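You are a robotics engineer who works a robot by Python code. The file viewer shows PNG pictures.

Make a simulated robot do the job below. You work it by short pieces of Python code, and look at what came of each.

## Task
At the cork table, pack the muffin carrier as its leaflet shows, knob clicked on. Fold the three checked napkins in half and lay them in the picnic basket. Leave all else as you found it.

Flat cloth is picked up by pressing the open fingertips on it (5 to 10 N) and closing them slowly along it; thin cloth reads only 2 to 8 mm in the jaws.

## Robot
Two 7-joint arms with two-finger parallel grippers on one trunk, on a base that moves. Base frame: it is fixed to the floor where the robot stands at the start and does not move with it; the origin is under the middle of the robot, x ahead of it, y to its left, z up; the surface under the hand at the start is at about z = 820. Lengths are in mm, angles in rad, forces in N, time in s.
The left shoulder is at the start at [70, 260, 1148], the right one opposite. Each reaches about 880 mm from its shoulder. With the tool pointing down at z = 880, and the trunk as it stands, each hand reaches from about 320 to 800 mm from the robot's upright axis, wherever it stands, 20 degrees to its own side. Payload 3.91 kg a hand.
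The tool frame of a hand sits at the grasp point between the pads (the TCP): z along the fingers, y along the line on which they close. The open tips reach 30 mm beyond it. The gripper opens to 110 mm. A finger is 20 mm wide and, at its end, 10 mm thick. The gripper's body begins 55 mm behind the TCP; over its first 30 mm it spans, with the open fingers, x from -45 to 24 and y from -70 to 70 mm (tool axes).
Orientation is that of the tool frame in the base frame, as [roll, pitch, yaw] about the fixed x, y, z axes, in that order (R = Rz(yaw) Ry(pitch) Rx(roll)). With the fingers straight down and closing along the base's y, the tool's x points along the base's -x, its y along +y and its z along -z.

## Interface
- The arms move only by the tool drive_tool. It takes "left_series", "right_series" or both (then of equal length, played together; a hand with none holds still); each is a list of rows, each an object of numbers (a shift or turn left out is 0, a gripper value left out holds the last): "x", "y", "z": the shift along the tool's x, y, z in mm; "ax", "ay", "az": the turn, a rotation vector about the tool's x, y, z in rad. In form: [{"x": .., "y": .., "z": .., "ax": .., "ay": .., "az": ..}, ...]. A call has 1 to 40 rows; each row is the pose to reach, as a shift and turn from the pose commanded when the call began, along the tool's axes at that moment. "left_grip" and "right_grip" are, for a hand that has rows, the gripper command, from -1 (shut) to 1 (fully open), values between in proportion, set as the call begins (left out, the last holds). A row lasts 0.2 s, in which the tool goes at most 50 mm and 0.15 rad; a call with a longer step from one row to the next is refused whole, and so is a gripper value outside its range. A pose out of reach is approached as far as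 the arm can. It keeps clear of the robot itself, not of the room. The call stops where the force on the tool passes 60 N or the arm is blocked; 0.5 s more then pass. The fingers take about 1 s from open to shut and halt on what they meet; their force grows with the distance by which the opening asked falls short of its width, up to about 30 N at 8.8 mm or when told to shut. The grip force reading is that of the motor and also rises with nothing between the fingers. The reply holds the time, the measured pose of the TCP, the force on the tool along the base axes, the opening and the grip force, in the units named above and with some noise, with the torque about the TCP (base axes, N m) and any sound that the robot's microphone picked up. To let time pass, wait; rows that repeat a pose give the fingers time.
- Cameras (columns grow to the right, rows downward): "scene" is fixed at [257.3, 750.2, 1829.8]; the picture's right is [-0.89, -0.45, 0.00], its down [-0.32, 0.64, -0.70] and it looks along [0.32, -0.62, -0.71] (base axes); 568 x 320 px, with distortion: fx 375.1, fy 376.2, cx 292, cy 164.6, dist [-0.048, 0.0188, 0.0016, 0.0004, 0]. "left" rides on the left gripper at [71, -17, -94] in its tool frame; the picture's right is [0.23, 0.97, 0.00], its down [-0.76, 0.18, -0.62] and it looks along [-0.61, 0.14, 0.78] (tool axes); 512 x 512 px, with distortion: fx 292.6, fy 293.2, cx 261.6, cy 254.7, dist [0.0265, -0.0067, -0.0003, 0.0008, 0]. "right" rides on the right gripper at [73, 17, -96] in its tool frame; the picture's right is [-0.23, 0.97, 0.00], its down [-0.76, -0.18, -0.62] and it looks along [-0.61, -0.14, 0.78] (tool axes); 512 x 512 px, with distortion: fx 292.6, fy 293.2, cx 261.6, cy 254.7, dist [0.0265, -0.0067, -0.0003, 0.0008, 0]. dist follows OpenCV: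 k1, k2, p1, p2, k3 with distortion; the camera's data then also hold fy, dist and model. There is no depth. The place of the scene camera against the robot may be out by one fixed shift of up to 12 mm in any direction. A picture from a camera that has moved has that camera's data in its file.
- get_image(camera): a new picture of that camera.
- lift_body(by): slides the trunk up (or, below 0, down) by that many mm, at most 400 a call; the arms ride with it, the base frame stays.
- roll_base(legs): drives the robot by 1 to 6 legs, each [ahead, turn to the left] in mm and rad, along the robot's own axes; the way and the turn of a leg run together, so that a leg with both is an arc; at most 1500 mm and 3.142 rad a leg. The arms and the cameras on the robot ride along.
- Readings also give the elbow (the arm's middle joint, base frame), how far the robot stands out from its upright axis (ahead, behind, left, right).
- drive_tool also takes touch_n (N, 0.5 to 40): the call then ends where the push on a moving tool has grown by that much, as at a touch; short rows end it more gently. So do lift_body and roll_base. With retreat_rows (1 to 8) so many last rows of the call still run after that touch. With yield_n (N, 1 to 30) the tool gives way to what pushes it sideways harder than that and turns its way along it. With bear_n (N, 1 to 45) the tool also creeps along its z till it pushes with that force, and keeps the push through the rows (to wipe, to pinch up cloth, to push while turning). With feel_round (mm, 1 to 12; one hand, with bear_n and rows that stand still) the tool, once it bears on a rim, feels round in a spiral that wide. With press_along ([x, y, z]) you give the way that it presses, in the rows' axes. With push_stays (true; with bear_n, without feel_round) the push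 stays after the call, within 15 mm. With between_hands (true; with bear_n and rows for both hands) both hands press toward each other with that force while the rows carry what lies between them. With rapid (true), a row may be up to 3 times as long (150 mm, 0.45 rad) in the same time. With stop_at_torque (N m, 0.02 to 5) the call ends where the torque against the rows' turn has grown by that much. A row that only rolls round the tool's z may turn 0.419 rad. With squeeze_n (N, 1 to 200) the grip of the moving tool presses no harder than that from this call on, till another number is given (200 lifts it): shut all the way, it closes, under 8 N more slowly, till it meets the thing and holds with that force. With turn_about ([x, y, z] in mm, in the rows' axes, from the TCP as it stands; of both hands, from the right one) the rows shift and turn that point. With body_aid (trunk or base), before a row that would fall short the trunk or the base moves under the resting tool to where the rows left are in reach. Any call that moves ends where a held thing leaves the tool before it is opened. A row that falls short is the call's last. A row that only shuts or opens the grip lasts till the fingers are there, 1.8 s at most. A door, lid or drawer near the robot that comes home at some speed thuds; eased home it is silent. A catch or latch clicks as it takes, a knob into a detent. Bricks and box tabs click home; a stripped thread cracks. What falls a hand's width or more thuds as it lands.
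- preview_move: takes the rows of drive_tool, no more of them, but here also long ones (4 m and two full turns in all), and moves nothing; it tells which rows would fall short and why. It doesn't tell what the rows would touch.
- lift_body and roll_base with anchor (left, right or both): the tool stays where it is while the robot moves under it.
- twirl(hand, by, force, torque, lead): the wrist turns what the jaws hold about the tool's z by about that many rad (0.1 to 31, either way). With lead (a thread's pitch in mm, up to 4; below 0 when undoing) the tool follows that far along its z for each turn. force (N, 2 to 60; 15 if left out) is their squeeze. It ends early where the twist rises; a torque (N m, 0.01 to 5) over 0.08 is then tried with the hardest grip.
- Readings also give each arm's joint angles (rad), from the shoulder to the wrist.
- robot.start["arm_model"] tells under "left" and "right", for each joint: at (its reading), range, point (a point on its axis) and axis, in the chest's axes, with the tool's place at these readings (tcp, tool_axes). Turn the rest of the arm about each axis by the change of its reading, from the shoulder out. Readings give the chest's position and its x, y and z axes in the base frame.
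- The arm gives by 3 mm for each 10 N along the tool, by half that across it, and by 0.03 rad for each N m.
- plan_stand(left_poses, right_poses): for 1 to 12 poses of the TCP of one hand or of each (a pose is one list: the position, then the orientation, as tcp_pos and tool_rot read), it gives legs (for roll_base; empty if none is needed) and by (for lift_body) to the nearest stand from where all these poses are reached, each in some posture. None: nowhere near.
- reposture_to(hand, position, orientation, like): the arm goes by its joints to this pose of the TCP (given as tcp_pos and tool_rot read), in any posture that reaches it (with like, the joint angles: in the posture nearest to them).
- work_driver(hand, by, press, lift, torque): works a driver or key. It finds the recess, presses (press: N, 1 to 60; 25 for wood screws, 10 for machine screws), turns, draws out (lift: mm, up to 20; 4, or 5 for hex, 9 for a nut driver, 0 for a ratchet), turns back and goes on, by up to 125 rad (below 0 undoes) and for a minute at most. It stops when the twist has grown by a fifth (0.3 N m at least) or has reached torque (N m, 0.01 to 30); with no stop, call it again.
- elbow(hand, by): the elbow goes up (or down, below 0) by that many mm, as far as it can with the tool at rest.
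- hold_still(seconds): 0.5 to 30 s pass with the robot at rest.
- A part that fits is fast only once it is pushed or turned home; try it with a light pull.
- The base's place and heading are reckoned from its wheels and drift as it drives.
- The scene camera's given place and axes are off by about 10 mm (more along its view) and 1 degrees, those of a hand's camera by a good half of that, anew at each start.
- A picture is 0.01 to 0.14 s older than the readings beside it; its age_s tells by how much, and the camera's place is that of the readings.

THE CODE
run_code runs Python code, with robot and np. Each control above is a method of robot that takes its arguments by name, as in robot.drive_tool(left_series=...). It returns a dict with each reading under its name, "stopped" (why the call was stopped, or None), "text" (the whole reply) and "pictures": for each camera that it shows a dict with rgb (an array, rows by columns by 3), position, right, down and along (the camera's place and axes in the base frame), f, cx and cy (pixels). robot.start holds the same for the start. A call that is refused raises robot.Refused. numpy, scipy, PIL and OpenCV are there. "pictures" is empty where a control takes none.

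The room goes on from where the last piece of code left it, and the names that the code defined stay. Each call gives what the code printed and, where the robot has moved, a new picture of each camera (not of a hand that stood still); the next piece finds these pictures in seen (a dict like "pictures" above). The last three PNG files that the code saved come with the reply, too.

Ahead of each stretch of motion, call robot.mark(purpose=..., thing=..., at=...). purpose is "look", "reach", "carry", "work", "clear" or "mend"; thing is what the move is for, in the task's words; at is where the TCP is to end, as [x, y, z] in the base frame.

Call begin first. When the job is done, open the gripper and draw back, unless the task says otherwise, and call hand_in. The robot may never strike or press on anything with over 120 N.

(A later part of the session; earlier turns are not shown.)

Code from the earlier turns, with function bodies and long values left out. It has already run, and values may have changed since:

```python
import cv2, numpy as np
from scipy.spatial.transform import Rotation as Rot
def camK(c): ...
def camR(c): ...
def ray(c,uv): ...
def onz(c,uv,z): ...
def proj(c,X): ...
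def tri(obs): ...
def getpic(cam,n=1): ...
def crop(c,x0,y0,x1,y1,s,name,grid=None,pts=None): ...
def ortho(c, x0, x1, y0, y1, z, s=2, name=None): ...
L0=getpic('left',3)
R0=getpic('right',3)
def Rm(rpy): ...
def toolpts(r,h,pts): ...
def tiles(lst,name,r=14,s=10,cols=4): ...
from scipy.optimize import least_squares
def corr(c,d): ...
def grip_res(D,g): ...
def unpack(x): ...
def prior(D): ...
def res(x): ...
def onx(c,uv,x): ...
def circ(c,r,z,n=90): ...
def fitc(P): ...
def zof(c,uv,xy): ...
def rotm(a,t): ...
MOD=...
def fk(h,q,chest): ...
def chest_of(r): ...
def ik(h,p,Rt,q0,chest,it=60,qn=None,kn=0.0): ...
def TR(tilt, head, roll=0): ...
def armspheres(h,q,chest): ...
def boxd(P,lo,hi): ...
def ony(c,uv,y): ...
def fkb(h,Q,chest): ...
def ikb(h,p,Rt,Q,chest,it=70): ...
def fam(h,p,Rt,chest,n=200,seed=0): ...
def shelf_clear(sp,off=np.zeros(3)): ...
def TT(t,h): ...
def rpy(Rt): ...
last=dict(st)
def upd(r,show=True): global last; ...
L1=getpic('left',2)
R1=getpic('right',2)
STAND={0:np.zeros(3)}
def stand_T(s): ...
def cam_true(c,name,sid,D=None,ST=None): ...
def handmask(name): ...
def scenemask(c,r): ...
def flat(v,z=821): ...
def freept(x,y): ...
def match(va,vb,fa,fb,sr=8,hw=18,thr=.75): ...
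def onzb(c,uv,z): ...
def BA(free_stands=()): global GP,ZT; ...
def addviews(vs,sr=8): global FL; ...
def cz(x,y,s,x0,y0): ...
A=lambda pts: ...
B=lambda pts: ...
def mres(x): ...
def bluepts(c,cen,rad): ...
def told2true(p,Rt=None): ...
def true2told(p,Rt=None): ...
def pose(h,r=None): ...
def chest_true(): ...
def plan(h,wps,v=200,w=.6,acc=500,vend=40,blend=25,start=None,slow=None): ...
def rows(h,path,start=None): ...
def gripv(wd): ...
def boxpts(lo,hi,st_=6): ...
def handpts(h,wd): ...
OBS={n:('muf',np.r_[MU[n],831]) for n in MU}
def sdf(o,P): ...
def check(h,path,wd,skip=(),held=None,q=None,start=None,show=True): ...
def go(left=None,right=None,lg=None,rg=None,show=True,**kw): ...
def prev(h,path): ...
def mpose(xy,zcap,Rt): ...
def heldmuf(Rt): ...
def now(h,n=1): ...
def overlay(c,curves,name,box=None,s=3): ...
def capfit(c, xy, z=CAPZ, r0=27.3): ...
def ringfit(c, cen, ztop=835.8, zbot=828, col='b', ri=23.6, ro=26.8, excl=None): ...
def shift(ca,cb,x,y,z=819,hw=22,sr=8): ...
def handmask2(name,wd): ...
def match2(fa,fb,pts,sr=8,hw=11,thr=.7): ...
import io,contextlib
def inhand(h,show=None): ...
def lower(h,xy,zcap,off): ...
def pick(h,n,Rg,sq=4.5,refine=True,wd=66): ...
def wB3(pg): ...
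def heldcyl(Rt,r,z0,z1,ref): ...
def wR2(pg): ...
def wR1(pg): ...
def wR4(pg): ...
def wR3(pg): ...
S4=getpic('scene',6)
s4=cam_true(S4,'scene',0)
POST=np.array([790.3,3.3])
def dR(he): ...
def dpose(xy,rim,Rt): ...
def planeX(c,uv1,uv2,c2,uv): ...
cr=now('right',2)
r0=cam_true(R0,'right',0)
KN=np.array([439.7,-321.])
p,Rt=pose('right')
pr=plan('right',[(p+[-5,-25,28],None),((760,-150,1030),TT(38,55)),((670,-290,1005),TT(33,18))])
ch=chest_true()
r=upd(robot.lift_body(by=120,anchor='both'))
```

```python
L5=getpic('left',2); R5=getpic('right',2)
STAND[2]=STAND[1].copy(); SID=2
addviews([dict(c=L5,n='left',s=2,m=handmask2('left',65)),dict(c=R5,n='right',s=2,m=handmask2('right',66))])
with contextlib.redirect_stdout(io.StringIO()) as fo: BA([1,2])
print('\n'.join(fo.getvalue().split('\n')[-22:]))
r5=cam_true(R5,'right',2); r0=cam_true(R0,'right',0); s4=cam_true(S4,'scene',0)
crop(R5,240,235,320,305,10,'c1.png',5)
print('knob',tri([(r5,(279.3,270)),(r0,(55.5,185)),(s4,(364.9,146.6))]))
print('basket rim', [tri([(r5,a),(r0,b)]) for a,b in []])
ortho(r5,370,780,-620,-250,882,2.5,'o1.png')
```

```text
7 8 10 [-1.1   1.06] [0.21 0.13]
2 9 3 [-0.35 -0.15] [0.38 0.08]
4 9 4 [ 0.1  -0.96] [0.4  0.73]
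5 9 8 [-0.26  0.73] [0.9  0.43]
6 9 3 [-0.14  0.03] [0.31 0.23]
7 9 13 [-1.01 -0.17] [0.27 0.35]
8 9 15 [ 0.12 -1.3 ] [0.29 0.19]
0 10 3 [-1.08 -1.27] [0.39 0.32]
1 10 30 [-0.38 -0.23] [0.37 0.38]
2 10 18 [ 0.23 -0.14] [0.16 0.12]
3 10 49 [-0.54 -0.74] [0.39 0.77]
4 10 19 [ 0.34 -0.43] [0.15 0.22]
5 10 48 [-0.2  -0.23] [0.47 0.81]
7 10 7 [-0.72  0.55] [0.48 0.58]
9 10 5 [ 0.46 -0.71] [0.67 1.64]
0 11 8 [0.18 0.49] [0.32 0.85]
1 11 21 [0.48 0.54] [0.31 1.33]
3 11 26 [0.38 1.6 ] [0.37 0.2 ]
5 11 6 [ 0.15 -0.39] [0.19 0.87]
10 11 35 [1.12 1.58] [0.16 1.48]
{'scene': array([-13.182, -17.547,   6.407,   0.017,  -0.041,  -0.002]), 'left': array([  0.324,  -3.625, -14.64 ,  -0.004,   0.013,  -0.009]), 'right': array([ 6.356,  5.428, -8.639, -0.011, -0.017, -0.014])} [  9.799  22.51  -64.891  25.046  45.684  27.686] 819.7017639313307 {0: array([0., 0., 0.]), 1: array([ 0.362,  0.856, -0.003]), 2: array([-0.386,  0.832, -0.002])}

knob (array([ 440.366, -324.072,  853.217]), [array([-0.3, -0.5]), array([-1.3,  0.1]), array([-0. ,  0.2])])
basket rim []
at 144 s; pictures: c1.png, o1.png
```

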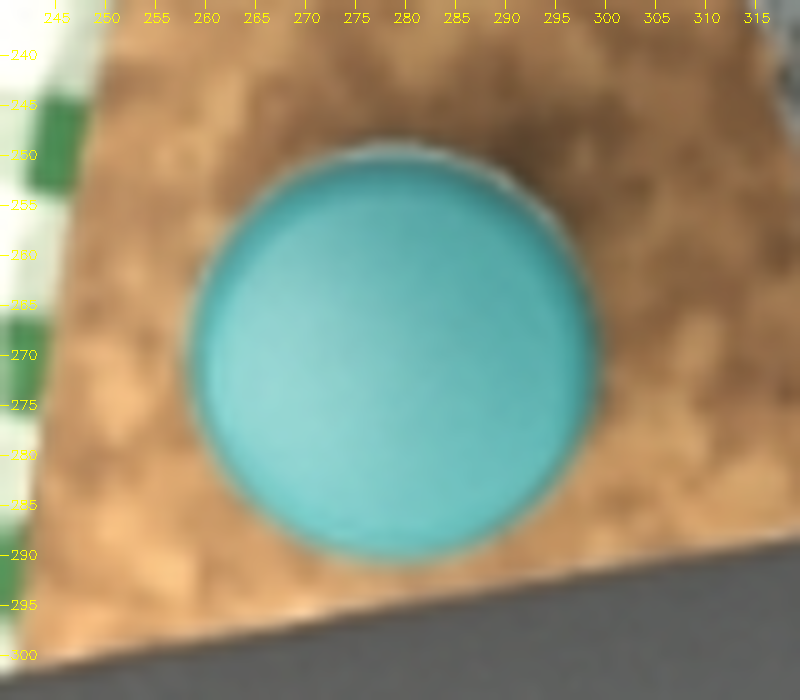

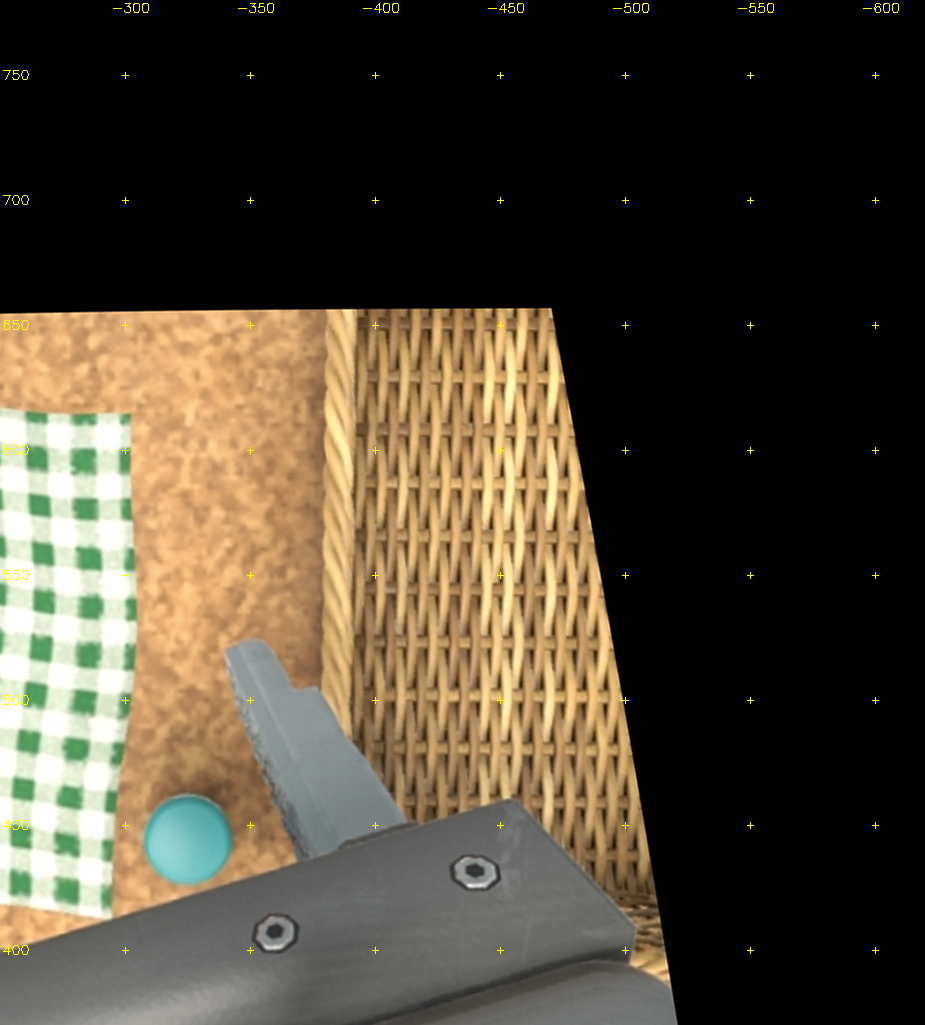

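```python
KN=np.array([440.4,-324.]); OBS['knob']=('cyl',KN,20,820,855); OBS['basket']=('box',(390,-608,820),(730,-378,888))
POST=np.array([790.,3.5])
for ti,he,he2 in((30,5,45),(33,5,45),(33,5,55)):
    print('==',ti,he,he2)
    Rk=TT(ti,he); pk=np.r_[KN,847]-21*Rk[:,2]
    p1=plan('right',[(pk+[-3,0,40],Rk)],v=150); q=check('right',p1,56); p2=plan('right',[(pk,None)],start=p1[-1]); q=check('right',p2,56,q=q,start=p1[-1])
    Rq=TT(ti,he2); ph=np.r_[POST,1010+27]-21*Rq[:,2]
    HK=heldcyl(Rk,20,-27,7,21)
    p3=plan('right',[(pk+[5,3,45],None),((600,-190,1030),TT(ti,25)),(ph+[-35,-35,8],Rq),(ph,None)],start=p2[-1]); q=check('right',p3,39,skip=['knob'],held=HK,q=q,start=p2[-1])
    p4=plan('right',[(ph-[0,0,31],None)],start=p3[-1]); q=check('right',p4,39,q=q,start=p3[-1])
prev('right',p1+p2+p3)
```

```text
== 30 5 45
right 5 rows; ikerr 0.1 margin 0.02 q [ 1.74  0.98 -2.54  2.42 -0.52 -0.97 -0.65] | hand-basket 15@4, hand-knob 21@4
right 3 rows; ikerr 0.1 margin 0.03 q [ 1.56  1.01 -2.48  2.32 -0.35 -0.98 -0.87] | hand-knob 8@1, hand-basket 9@2, hand-table 14@2
right 16 rows; ikerr 0.0 margin 0.04 q [ 1.81 -0.01 -2.3   0.87 -0.55  0.45 -1.06] | held-table 6@0, hand-shelf 9@15, held-post 11@14, hand-basket 18@0, hand-table 20@0, hand-post 27@15, held-collar 31@15, held-basket 34@0
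right 3 rows; ikerr 0.0 margin 0.26 q [ 1.75 -0.02 -2.31  0.85 -0.52  0.42 -1.07] | hand-shelf 9@0, hand-post 13@2, hand-collar 14@2, hand-dome 35@2, arm-shelf 41@0
== 33 5 45
right 5 rows; ikerr 0.1 margin 0.02 q [ 1.68  1.05 -2.51  2.43 -0.41 -1.04 -0.81] | hand-basket 14@4, hand-knob 21@4
right 3 rows; ikerr 0.0 margin 0.07 q [ 1.47  1.07 -2.42  2.33 -0.19 -1.04 -1.07] | hand-knob 8@1, hand-basket 9@2, hand-table 14@2
right 16 rows; ikerr 0.1 margin 0.04 q [ 1.81  0.03 -2.28  0.95 -0.5   0.37 -1.04] | held-table 6@0, held-post 11@14, hand-shelf 14@15, hand-basket 15@0, hand-table 20@0, hand-post 27@15, held-collar 31@15, held-basket 34@0
right 3 rows; ikerr 0.0 margin 0.27 q [ 1.76  0.02 -2.3   0.93 -0.47  0.35 -1.05] | hand-post 13@2, hand-collar 14@2, hand-shelf 14@0, hand-dome 35@2
== 33 5 55
right 5 rows; ikerr 0.1 margin 0.02 q [ 1.68  1.05 -2.51  2.43 -0.41 -1.04 -0.81] | hand-basket 14@4, hand-knob 21@4
right 3 rows; ikerr 0.0 margin 0.07 q [ 1.47  1.07 -2.42  2.33 -0.19 -1.04 -1.07] | hand-knob 8@1, hand-basket 9@2, hand-table 14@2
right 16 rows; ikerr 0.0 margin 0.04 q [ 1.79  0.03 -2.31  0.87 -0.44  0.52 -1.2 ] | held-table 6@0, held-post 11@14, hand-shelf 12@15, hand-basket 15@0, hand-table 20@0, hand-post 27@15, held-collar 31@15, held-basket 34@0
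right 3 rows; ikerr 0.0 margin 0.25 q [ 1.74  0.02 -2.32  0.84 -0.41  0.49 -1.21] | hand-shelf 12@0, hand-post 13@2, hand-collar 14@2, hand-dome 35@2
preview: every row is in reach
at 144 s; pictures: scene
```

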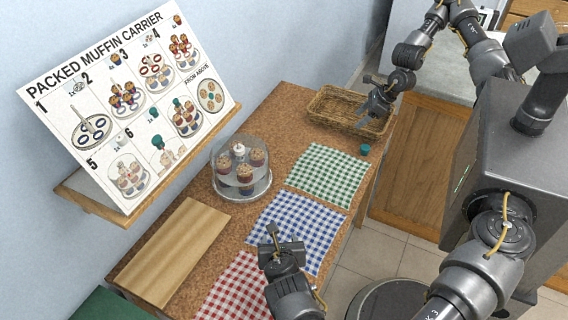

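```python
Rk=TT(35,5); pk=np.r_[KN,847]-21*Rk[:,2]
p1=plan('right',[(pk+[-2,0,32],Rk)],v=140); check('right',p1,56); prev('right',p1+[(pk,Rk)])
robot.mark(purpose='reach',thing='knob',at=pk.round().tolist())
r=go(right=p1,rg=56)
cr=now('right',2)
def tealfit(c,z):
    im=c['rgb'].astype(float); m=((im[...,1]-im[...,0]>25)&(im[...,2]-im[...,0]>20)&(np.abs(im[...,1]-im[...,2])<25)).astype(np.uint8)
    cs,_=cv2.findContours(m,cv2.RETR_EXTERNAL,cv2.CHAIN_APPROX_NONE); k=max(cs,key=cv2.contourArea)[:,0].astype(float)
    P=onzb(c,k,z)[:,:2]; c0,r0_=fitc(P); s=least_squares(lambda x:np.linalg.norm(P-x[:2],axis=1)-x[2],np.r_[c0,r0_],loss='cauchy',f_scale=.4); return s.x
print(tealfit(cr,851),tealfit(r5,851))
overlay(cr,[circ(KN,19.7,851,30)],'c1.png',(140,120,380,310),6)
```

```text
right 6 rows; ikerr 0.1 margin 0.02 q [ 1.56  1.11 -2.44  2.41 -0.25 -1.07 -1.02] | hand-basket 11@5, hand-knob 14@5
preview: every row is in reach
t 146.1 stopped None
  left [505.1, 277.7, 1000.7] [3.129, -0.958, -1.018] F [-0.4, -0.2, -0.2] w 65.4 gf 0.0 q [1.44, 1.192, -1.847, 2.058, -0.318, 0.07, -1.892] el [224.0, 607.0, 1237.0]
  right [427.1, -324.8, 896.8] [3.142, -0.609, 0.087] F [0.6, -0.1, 0.1] w 56.2 gf 0.0 q [1.384, 1.164, -2.169, 2.409, -0.44, -1.07, -0.976] el [288.0, -590.0, 1218.0]
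   ["right joints allow a turn about the tool's z of: [4.014, -2.094]"]
[ 438.901 -323.469   19.347] [ 439.22  -323.819   19.11 ]
at 146 s; pictures: scene, right, c1.png
```

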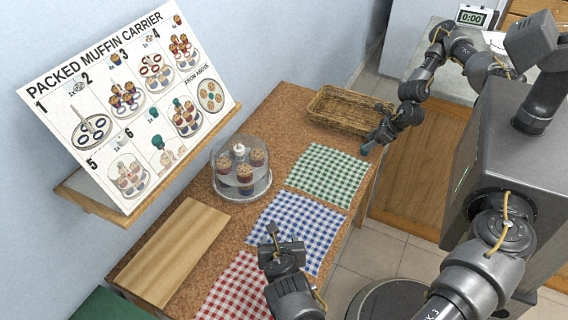

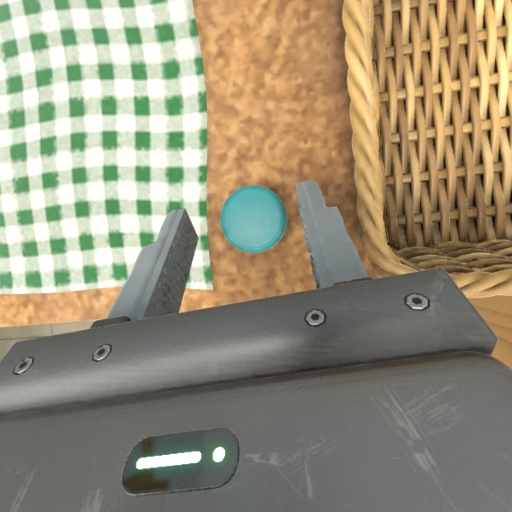

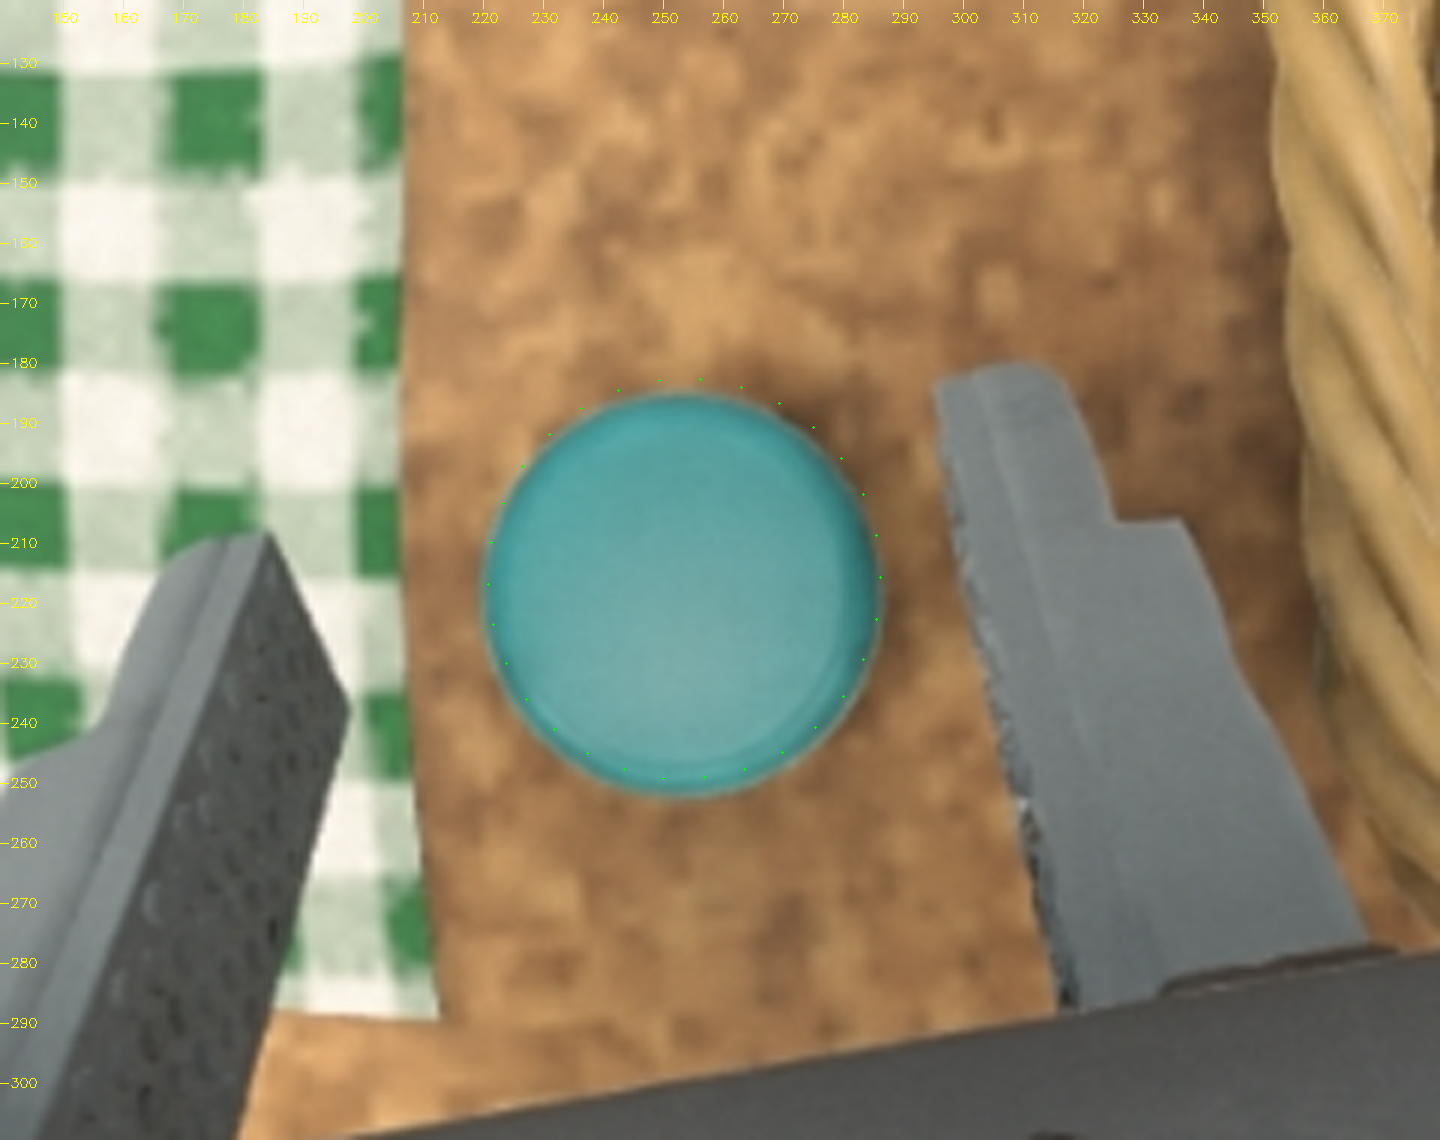

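```python
RB=cr
KN=np.array([439.,-323.6]); pk=np.r_[KN,847]-21*Rk[:,2]
p2=plan('right',[(pk,Rk)],v=80,vend=25); go(right=p2,show=False)
go(right=[p2[-1]]*2,rg=0,squeeze_n=200,show=False)
if last['right_grasp_force']<15: go(right=[p2[-1]],show=False)
print(last['right_grip_width'],last['right_grasp_force'],last['right_ft_force'])
K0=now('right',2); f=tealfit(K0,851); p,Rt=pose('right'); KT=Rt.T@(np.r_[f[:2],851]-p); Rgrip=Rt.copy(); print(f,KT); del OBS['knob']
assert 34<last['right_grip_width']<42
Rq=rotm([0,0,1],np.radians(35))@Rgrip
def kpose(xy,bot,Rt): return np.r_[xy,bot+31]-Rt@KT
HK=heldcyl(Rk,20,-27,7,21); hd=np.array([np.cos(np.radians(40)),np.sin(np.radians(40))])
p3=plan('right',[(p+[5,3,45],None),((600,-190,1025),rotm([0,0,1],np.radians(20))@Rgrip),(kpose(POST-33*hd,1009,Rq),Rq)]); check('right',p3,39,held=HK); prev('right',p3)
robot.mark(purpose='carry',thing='knob',at=kpose(POST,980,Rq).round().tolist())
r=go(right=p3)
cr=now('right',3); p,Rt=pose('right'); k0=p+Rt@KT; print(k0,tealfit(cr,k0[2]))
overlay(cr,[circ(POST,2.7,1001,10),circ(POST,19,979,40)],'c1.png',(150,70,340,280),7)
```

```text
38.0 29.9 [0.5, 0.3, 0.4]
[ 438.562 -321.644   19.331] [ 1.36  -1.869 17.636]
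right 15 rows; ikerr 0.1 margin 0.09 q [ 1.75  0.2  -1.99  1.17 -0.7   0.08 -1.13] | held-table 6@0, held-post 11@14, hand-basket 14@0, hand-table 20@0, held-collar 30@14, held-basket 35@0, hand-post 39@14, held-dome 41@11
preview: every row is in reach
t 151.4 stopped None
  left [505.2, 278.2, 1000.6] [3.129, -0.96, -1.017] F [-0.6, -0.4, -0.2] w 65.4 gf 0.1 q [1.44, 1.192, -1.847, 2.058, -0.319, 0.07, -1.892] el [224.0, 607.0, 1237.0]
  right [759.3, -25.8, 1052.8] [-3.138, -0.611, 0.696] F [0.4, 0.2, 0.1] w 38.0 gf 29.2 q [1.726, 0.204, -1.923, 1.15, -0.756, 0.054, -1.169] el [480.0, -290.0, 1314.0]
   ["right joints allow a turn about the tool's z of: [6.283, -2.269]"]
[ 766.263  -17.501 1039.141] [767.124 -16.88   19.242]
at 151 s; pictures: scene, right, c1.png
```

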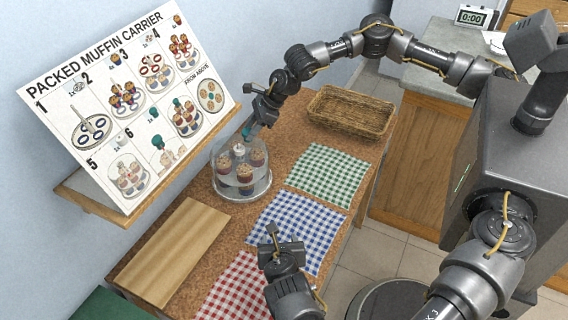

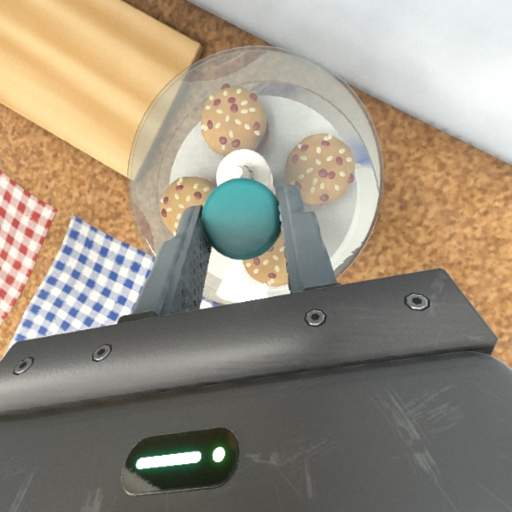

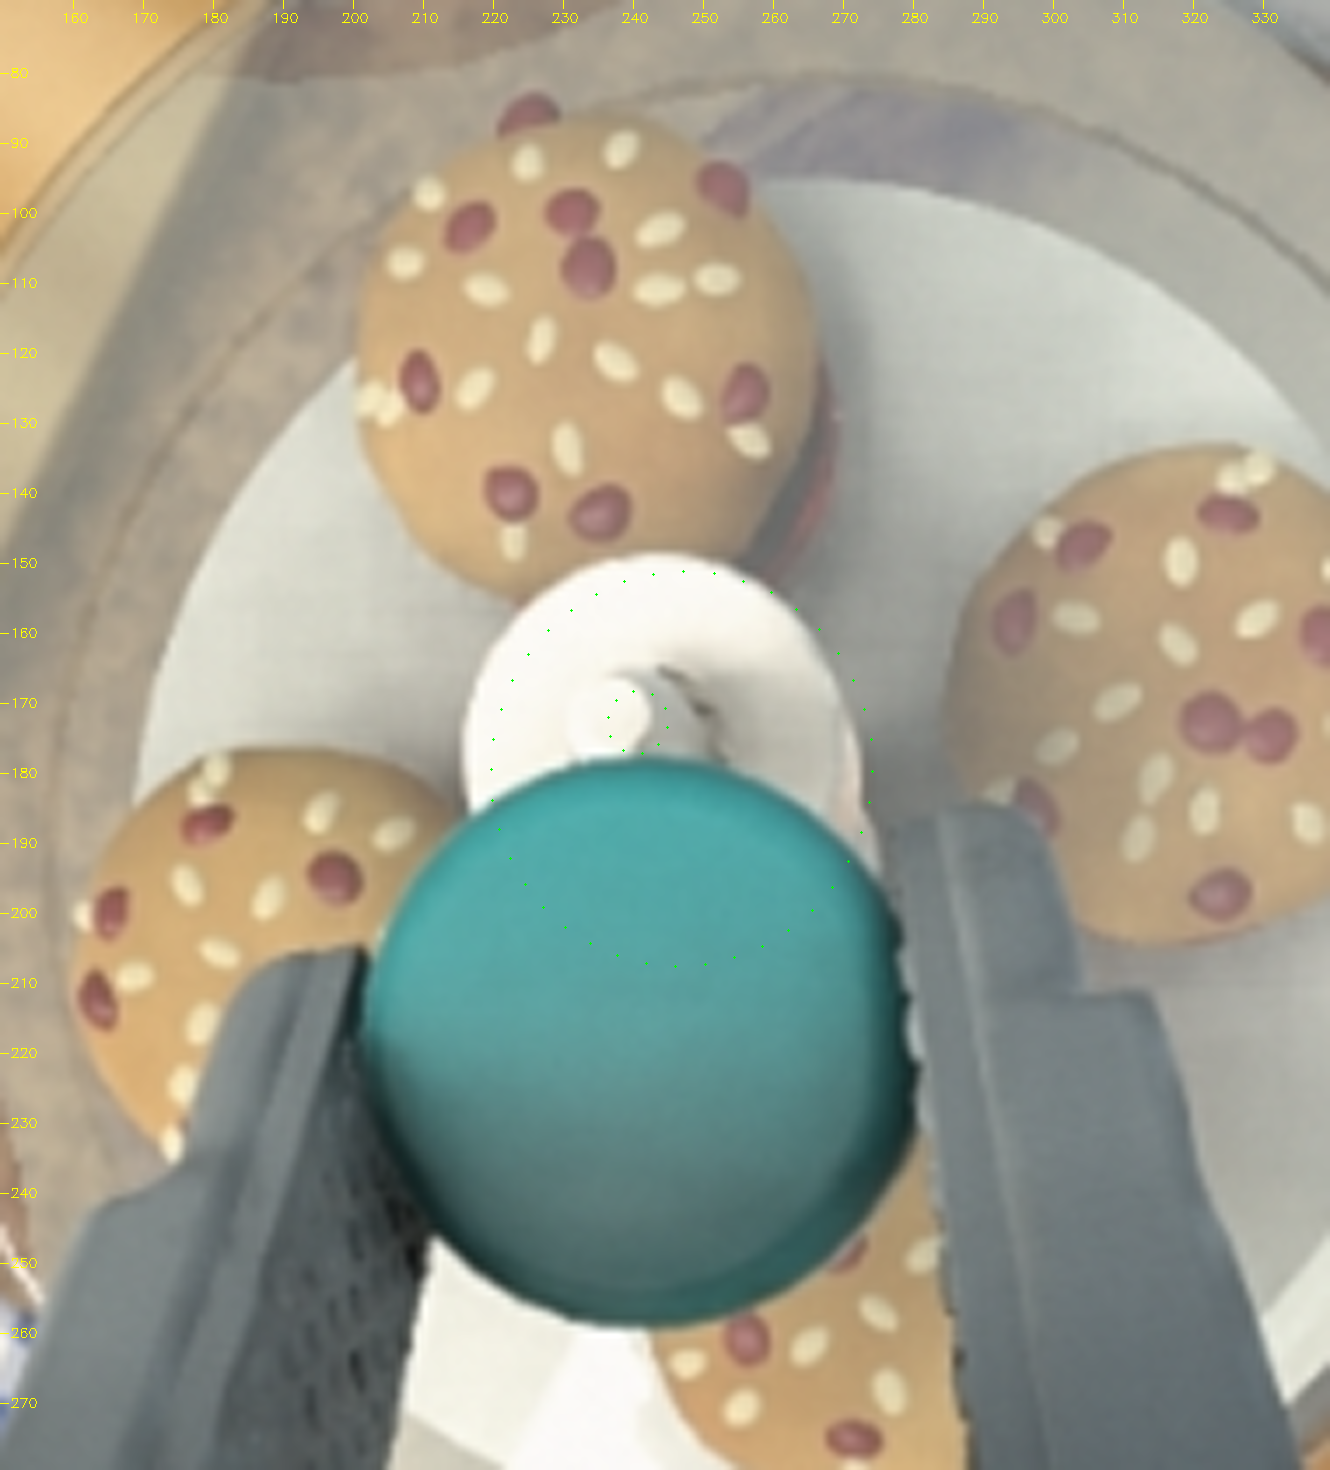

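```python
kc,kr=fitc([onz(cr,uv,k0[2]-2) for uv in[(201,217),(241,177.7),(280.8,221),(241,259.3),(212,189),(270,189),(212,247),(270,248)]]); tip=onz(cr,(237.7,171.5),1001); print(kc,kr,tip)
d=np.r_[tip[:2]-kc,0]; print(d)
KT=Rt.T@(np.r_[kc,k0[2]]-p); PT=tip[:2]
p4=plan('right',[(kpose(PT,1008,Rq),Rq)],v=80,vend=20); check('right',p4,39)
go(right=p4,show=False); p,Rt=pose('right'); print((p+Rt@KT)-[0,0,31],last['right_ft_force'])
robot.mark(purpose='work',thing='knob',at=kpose(PT,979,Rq).round().tolist())
p5=plan('right',[(kpose(PT,1004,Rq),Rq),(kpose(PT,976,Rq),Rq)],v=25,vend=15,blend=2)
r=go(right=p5,touch_n=5); p,Rt=pose('right'); print((p+Rt@KT)-[0,0,31],last['right_torque'])
sc=getpic('scene',6); crop(sc,220,115,270,170,18,'c1.png',5)
```

```text
[766.675 -16.659] 20.295677760606154 [ 789.819    5.494 1001.   ]
[23.144 22.153  0.   ]
right 3 rows; ikerr 0.1 margin 0.50 q [ 1.7   0.1  -1.95  0.95 -0.74  0.15 -1.22] | hand-shelf 20@2, hand-post 25@2, hand-collar 43@2
[ 789.629    5.023 1007.95 ] [0.7, 0.4, -0.2]
t 154.6 stopped stopped in row 7 (right hand): the force on the tool changed by as much as was asked; the commanded pose now lies on the row's line, as far along as the tool got
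  left [504.9, 278.4, 1000.6] [3.129, -0.96, -1.018] F [-0.2, -0.3, -0.3] w 65.4 gf 0.0 q [1.44, 1.192, -1.847, 2.058, -0.319, 0.07, -1.892] el [224.0, 607.0, 1237.0]
  right [782.2, -2.8, 1027.5] [-3.136, -0.62, 0.705] F [0.0, 2.1, 0.7] w 38.0 gf 30.2 q [1.66, 0.096, -1.951, 0.934, -0.709, 0.126, -1.236] el [483.0, -249.0, 1289.0]
   ["right joints allow a turn about the tool's z of: [6.283, -2.269]", "stopped in row 7 (right hand): the force on the tool changed by as much as was asked; the commanded pose now lies on the row's line, as far along as the tool got"]
[789.593   6.479 982.954] [0.02, 0.1, 0.01]
at 155 s; pictures: scene, right, c1.png
```

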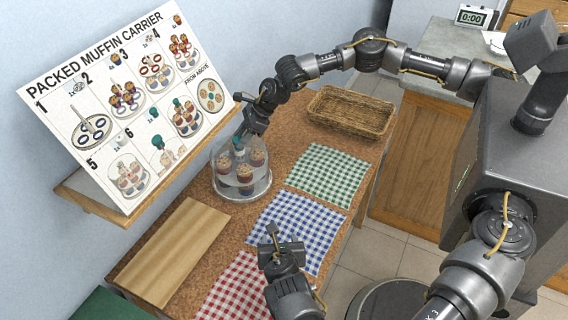

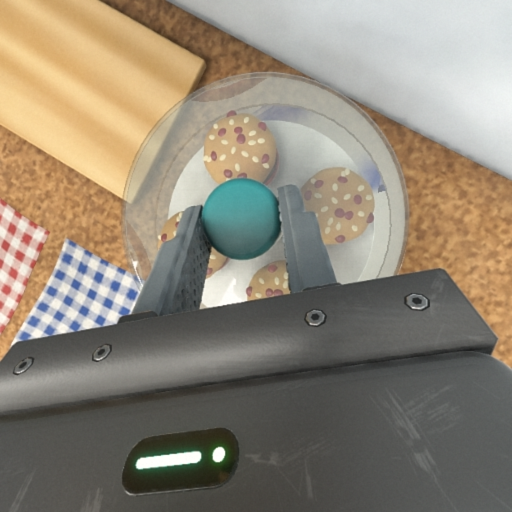

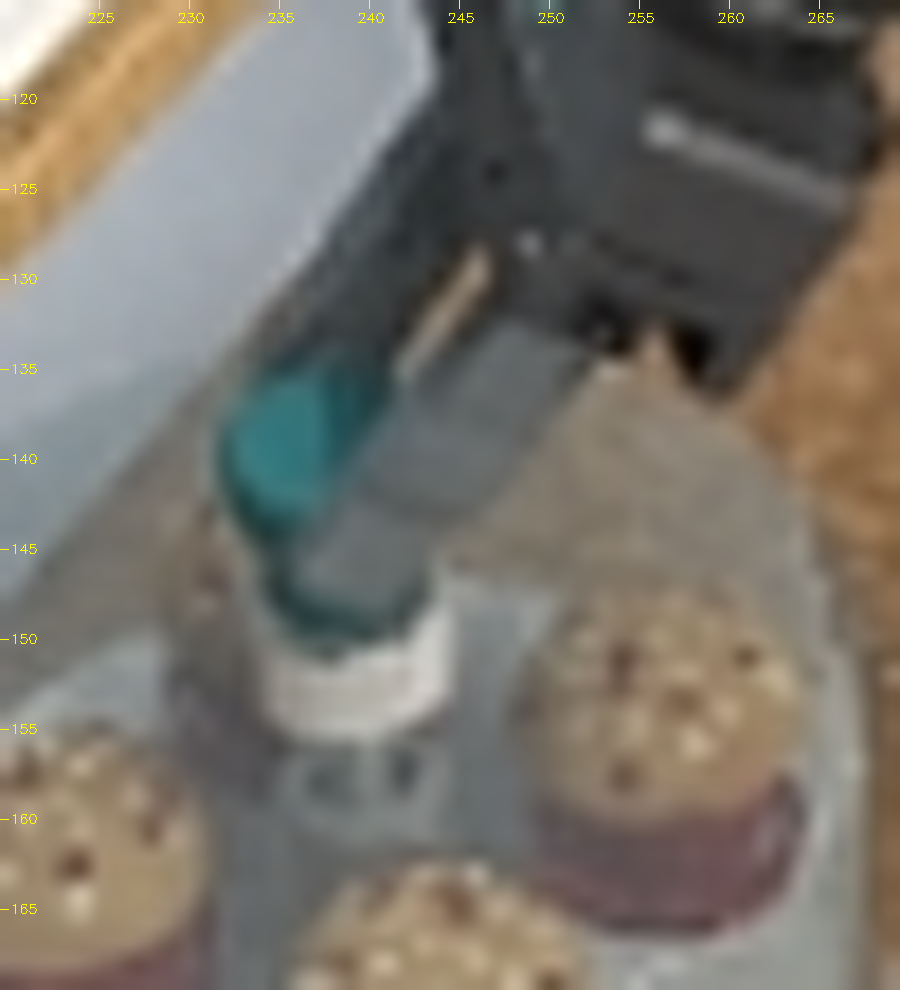

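```python
p,Rt=pose('right')
p6=[(p+[0,.8,-k],Rt) for k in(1.5,3,4.5,6,7.5,9,10.5,12)]
r=go(right=p6,touch_n=28); p,Rt=pose('right'); print((p+Rt@KT)-[0,0,31],last['right_torque']); print(r['text'][-400:])
```

```text
t 156.5 stopped None
  left [503.2, 278.5, 1001.4] [3.133, -0.96, -1.019] F [-0.3, -0.1, -0.4] w 65.4 gf 0.0 q [1.44, 1.192, -1.847, 2.058, -0.318, 0.07, -1.892] el [224.0, 607.0, 1237.0]
  right [781.7, -2.5, 1026.1] [-3.136, -0.63, 0.702] F [-1.1, 1.3, 18.2] w 38.0 gf 29.8 q [1.651, 0.099, -1.948, 0.935, -0.695, 0.115, -1.237] el [483.0, -250.0, 1286.0]
   ["right joints allow a turn about the tool's z of: [6.283, -2.269]", 'heard: snap']
[789.226   6.844 981.676] [0.13, -0.03, -0.01]
, 0.935, -0.695, 0.115, -1.237]
right_elbow: [483.0, -250.0, 1286.0]
right joints allow a turn about the tool's z of: [6.283, -2.269]
trunk travel left (down, up): [-777.0, 163.0]
robot x, y, heading: [20.4, -5.3, 0.054]
stands out: [800.0, 280.0, 680.0, 350.0]
chest position: [18.4, -4.4, 1266.9]
chest axes: [[0.9986, 0.0525, 0.002], [-0.0525, 0.9986, -0.0007], [-0.0021, 0.0006, 1.0]]
heard: snap
at 157 s; pictures: scene
```

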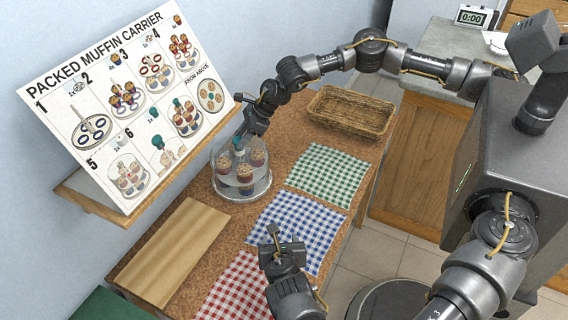

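```python
p,Rt=pose('right'); z0=p[2]
r=go(right=[(p+[0,0,k],Rt) for k in(5,9,11.5,13.5,14.3,14.3,14.3)]); p,Rt=pose('right'); print((p+Rt@KT)-[0,0,31],last['right_torque']); print(r['text'][-300:])
```

```text
t 158.0 stopped None
  left [505.5, 278.5, 1000.7] [3.129, -0.96, -1.018] F [-0.6, -0.5, 0.0] w 65.4 gf 0.1 q [1.442, 1.194, -1.847, 2.058, -0.319, 0.07, -1.89] el [224.0, 607.0, 1237.0]
  right [782.1, -2.3, 1026.3] [-3.136, -0.613, 0.703] F [-1.4, 2.4, -4.3] w 38.0 gf 30.0 q [1.66, 0.093, -1.95, 0.93, -0.716, 0.126, -1.236] el [483.0, -247.0, 1289.0]
   ["right joints allow a turn about the tool's z of: [6.283, -2.269]"]
[789.441   6.902 981.669] [0.03, 0.02, -0.01]
 turn about the tool's z of: [6.283, -2.269]
trunk travel left (down, up): [-777.0, 163.0]
robot x, y, heading: [20.4, -5.3, 0.054]
stands out: [800.0, 280.0, 680.0, 350.0]
chest position: [21.3, -4.4, 1266.8]
chest axes: [[0.9986, 0.0524, -0.0005], [-0.0524, 0.9986, -0.0006], [0.0005, 0.0006, 1.0]]
at 158 s; pictures: scene
```

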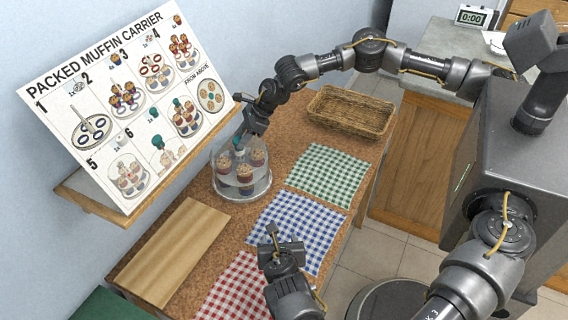

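```python
l5=cam_true(L5,'left',2); r5=cam_true(R5,'right',2); l1=cam_true(L1,'left',0); l0=cam_true(L0,'left',0)
def napmask(c,col,box,z=821,s=2):
    x0,x1,y0,y1=box; xs=np.arange(x0,x1,1/s); ys=np.arange(y0,y1,1/s); XX,YY=np.meshgrid(xs,ys,indexing='ij')
    uv=proj(c,np.c_[XX.ravel(),YY.ravel(),np.full(XX.size,z)]).reshape(XX.shape+(2,)).astype(np.float32)
    o=cv2.remap(c['rgb'],uv[...,0],uv[...,1],cv2.INTER_LINEAR).astype(float)
    cork=((o[...,1]-o[...,2])/(o.mean(2)+20)>.13)&(o[...,0]>o[...,1]+12)
    return ~cork,xs,ys,o
def edges(c,yy,z=821):
    m,xs,ys,o=napmask(c,None,(385,680,yy-6,yy+6),z); v=m.mean(1)>.5
    mid=len(v)//2; a=np.nonzero(~v[:60])[0]; b=np.nonzero(~v[-75:])[0]
    return xs[a[-1]] if len(a) else None, xs[len(v)-75+b[0]] if len(b) else None
for nm,yys in dict(green=(-68,-165,-262),blue=(200,104,8),red=(472,376,280)).items():
    for yy in yys: print(nm,yy,[edges(c,yy) for c in ((r5,r0,l5) if nm=='green' else (l5,l1,cam_true(R1,'right',0)) if nm=='blue' else (l0,l1))])
a=ortho(l5,380,680,-310,260,821,2.5,'o1.png'); b=ortho(l1,380,680,0,520,821,2.5,'o2.png')
def sim2(seq,qs,wd=(20,20),lab=''):
    # seq: list of (chest,(pL,RL),(pR,RR)); interpolated
    ql,qr=[np.array(q,float) for q in qs]; HPs={h:handpts(h,w)[::5] for h,w in zip(('left','right'),wd)}
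    for h in HPs: HPs[h]=np.r_[HPs[h],handpts(h,20)[-4:]]
    for k in range(1,len(seq)):
        A_,B_=seq[k-1],seq[k]; em=[0,0];mm=[9,9];mut=1e9;env=(1e9,'')
        for s in np.linspace(0,1,13)[1:]:
            ip=lambda a,b:(a[0]+(b[0]-a[0])*s,Rot.from_rotvec(s*Rot.from_matrix(b[1]@a[1].T).as_rotvec()).as_matrix()@a[1])
            ch=ip(A_[0],B_[0]); sp=[]
            for i,h in enumerate(('left','right')):
                p_,R_=ip(A_[i+1],B_[i+1]); q,e,er=ik(h,p_,R_,(ql,qr)[i],ch,it=15)
                if i==0: ql=q
                else: qr=q
                em[i]=max(em[i],e+300*er); mm[i]=min(mm[i],np.minimum(q-MOD[h]['rng'][:,0],MOD[h]['rng'][:,1]-q).min())
                S_=np.r_[armspheres(h,q,ch),np.c_[p_+HPs[h][:,:3]@R_.T,HPs[h][:,3]]]; sp.append(S_)
                env=min(env,(shelf_clear(S_),h+' shelf'),*[((sdf(OBS[n],S_[:,:3])-S_[:,3]).min(),h+' '+n) for n in('dome','collar','post')])
            mut=min(mut,(np.linalg.norm(sp[0][:,None,:3]-sp[1][None,:,:3],axis=2)-sp[0][:,3:]-sp[1][None,:,3]).min())
        print(lab,k,'err',np.round(em),'margin',np.round(mm,2),'mutual %.0f'%mut,'env %.0f %s'%env,'qL',ql.round(1),'qR',qr.round(1))
    return ql,qr
OBS['post']=('cyl',POST,20,820,1016)
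def CH(x,y,hd,z): return (np.array([x,y,z],float),rotm([0,0,1],hd))
def pair(c,ang,ztip,half=96):
    # ang: heading (deg) of the line from the right hand to the left hand
    d=np.array([np.cos(np.radians(ang)),np.sin(np.radians(ang)),0]); c=np.r_[c[:2],ztip+30]; Rv=TT(0,ang)
    return (c+half*d,Rv),(c-half*d,Rv)
def ride(P,c0,c1): 
    Rr=c1[1]@c0[1].T; return tuple((c1[0]+Rr@(p_-c0[0]),Rr@R_) for p_,R_ in P)
for bz in (1266,1190):
    print('trunk',bz)
    c0=chest_true(); c1=CH(20,-5,.054,bz); cB=CH(114,-45,-.95,bz)
    G=(525,-166)
    seq=[(c0,pose('left'),pose('right')),(c1,((520,200,960),TT(25,15)),((650,-150,1040),TT(20,60)))]
    seq=[(s[0],(np.array(s[1][0],float),s[1][1]),(np.array(s[2][0],float),s[2][1])) for s in seq]
    seq+=[(c1,*pair(G,90,880)),(c1,*pair(G,90,821)),(c1,*pair(G,90,990))]
    qs=sim2(seq,(last['left_joint angles'],last['right_joint angles']))
    P=ride(pair(G,90,990),c1,cB); print('after ride',P[0][0].round(),P[1][0].round())
    sim2([(cB,*P),(cB,*pair((560,-370),0,960)),(cB,*pair((560,-520),0,832))],qs,lab='B')
```

```text
green -68 [(np.float64(407.0), np.float64(653.0)), (np.float64(407.5), np.float64(653.0)), (np.float64(408.5), np.float64(653.5))]
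green -165 [(None, np.float64(658.0)), (np.float64(405.0), np.float64(658.0)), (np.float64(406.0), np.float64(658.5))]
green -262 [(np.float64(398.5), np.float64(646.5)), (np.float64(399.0), np.float64(645.5)), (np.float64(400.0), None)]
blue 200 [(None, np.float64(657.0)), (None, np.float64(657.5)), (np.float64(410.0), np.float64(658.0))]
blue 104 [(np.float64(407.5), np.float64(662.0)), (None, np.float64(662.5)), (np.float64(407.0), np.float64(662.0))]
blue 8 [(np.float64(401.5), np.float64(651.0)), (np.float64(401.5), None), (None, np.float64(650.5))]
red 472 [(np.float64(413.5), np.float64(659.5)), (None, np.float64(660.0))]
red 376 [(np.float64(411.0), np.float64(664.0)), (None, np.float64(664.5))]
red 280 [(None, np.float64(652.5)), (None, np.float64(653.0))]
trunk 1266
 1 err [0. 0.] margin [0.16 0.54] mutual 283 env -8 right post qL [ 1.7  0.4 -2.   2.1 -1.3 -0.5  0.4] qR [ 1.9  0.5 -2.   1.6 -0.9  0.2 -1.4]
 2 err [0. 0.] margin [0.08 0.28] mutual 40 env 112 right dome qL [ 1.5 -0.3 -1.8  1.1 -1.4  0.   1.3] qR [ 1.8  0.6 -2.3  1.9 -0.9  0.  -1.9]
 3 err [0. 0.] margin [0.08 0.25] mutual 40 env 118 left dome qL [ 1.4 -0.3 -1.9  0.9 -1.3 -0.   1.2] qR [ 1.6  0.6 -2.3  1.8 -0.9 -0.1 -1.9]
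 4 err [0. 0.] margin [0.03 0.26] mutual 40 env 118 left dome qL [ 1.7 -0.3 -1.7  1.2 -1.4  0.2  1.4] qR [ 2.   0.6 -2.2  2.  -1.1  0.2 -1.8]
after ride [ 330. -506. 1020.] [ 168. -609. 1020.]
B 1 err [0. 0.] margin [0.04 0.11] mutual 33 env 136 left shelf qL [ 1.7  0.5 -1.9  1.5 -1.3  0.2  0.4] qR [ 1.8 -0.3 -2.   1.4 -1.1  0.3 -0.8]
B 2 err [18.  0.] margin [0.07 0.12] mutual 22 env 145 left shelf qL [ 1.4 -0.1 -2.5  0.4 -0.9  0.7  0.2] qR [ 1.5 -0.3 -2.3  0.9 -1.   0.4 -1.2]
trunk 1190
 1 err [0. 0.] margin [0.13 0.47] mutual 286 env -8 right post qL [ 1.9  0.4 -2.   2.1 -1.3 -0.3  0.4] qR [ 2.   0.5 -2.   1.6 -1.   0.3 -1.4]
 2 err [0. 0.] margin [0.08 0.34] mutual 40 env 112 right dome qL [ 1.7 -0.3 -1.8  1.2 -1.4  0.2  1.4] qR [ 1.9  0.6 -2.2  1.9 -1.1  0.1 -1.8]
 3 err [0. 0.] margin [0.1  0.31] mutual 40 env 118 left dome qL [ 1.6 -0.3 -1.9  1.1 -1.3  0.1  1.4] qR [ 1.8  0.6 -2.3  1.9 -1.   0.  -1.9]
 4 err [0. 0.] margin [0.04 0.28] mutual 40 env 118 left dome qL [ 1.9 -0.3 -1.8  1.2 -1.4  0.4  1.4] qR [ 2.2  0.6 -2.2  2.  -1.2  0.3 -1.8]
after ride [ 330. -506. 1020.] [ 168. -609. 1020.]
B 1 err [0. 0.] margin [0.05 0.13] mutual 33 env 129 left shelf qL [ 1.9  0.5 -2.   1.5 -1.3  0.3  0.4] qR [ 2.  -0.3 -1.9  1.4 -1.2  0.4 -0.8]
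B 2 err [3. 0.] margin [0.07 0.14] mutual 18 env 138 left shelf qL [ 1.6 -0.1 -2.5  0.4 -1.1  0.8  0.2] qR [ 1.7 -0.2 -2.2  1.  -1.   0.4 -1.2]
at 158 s; pictures: o1.png, o2.png
```

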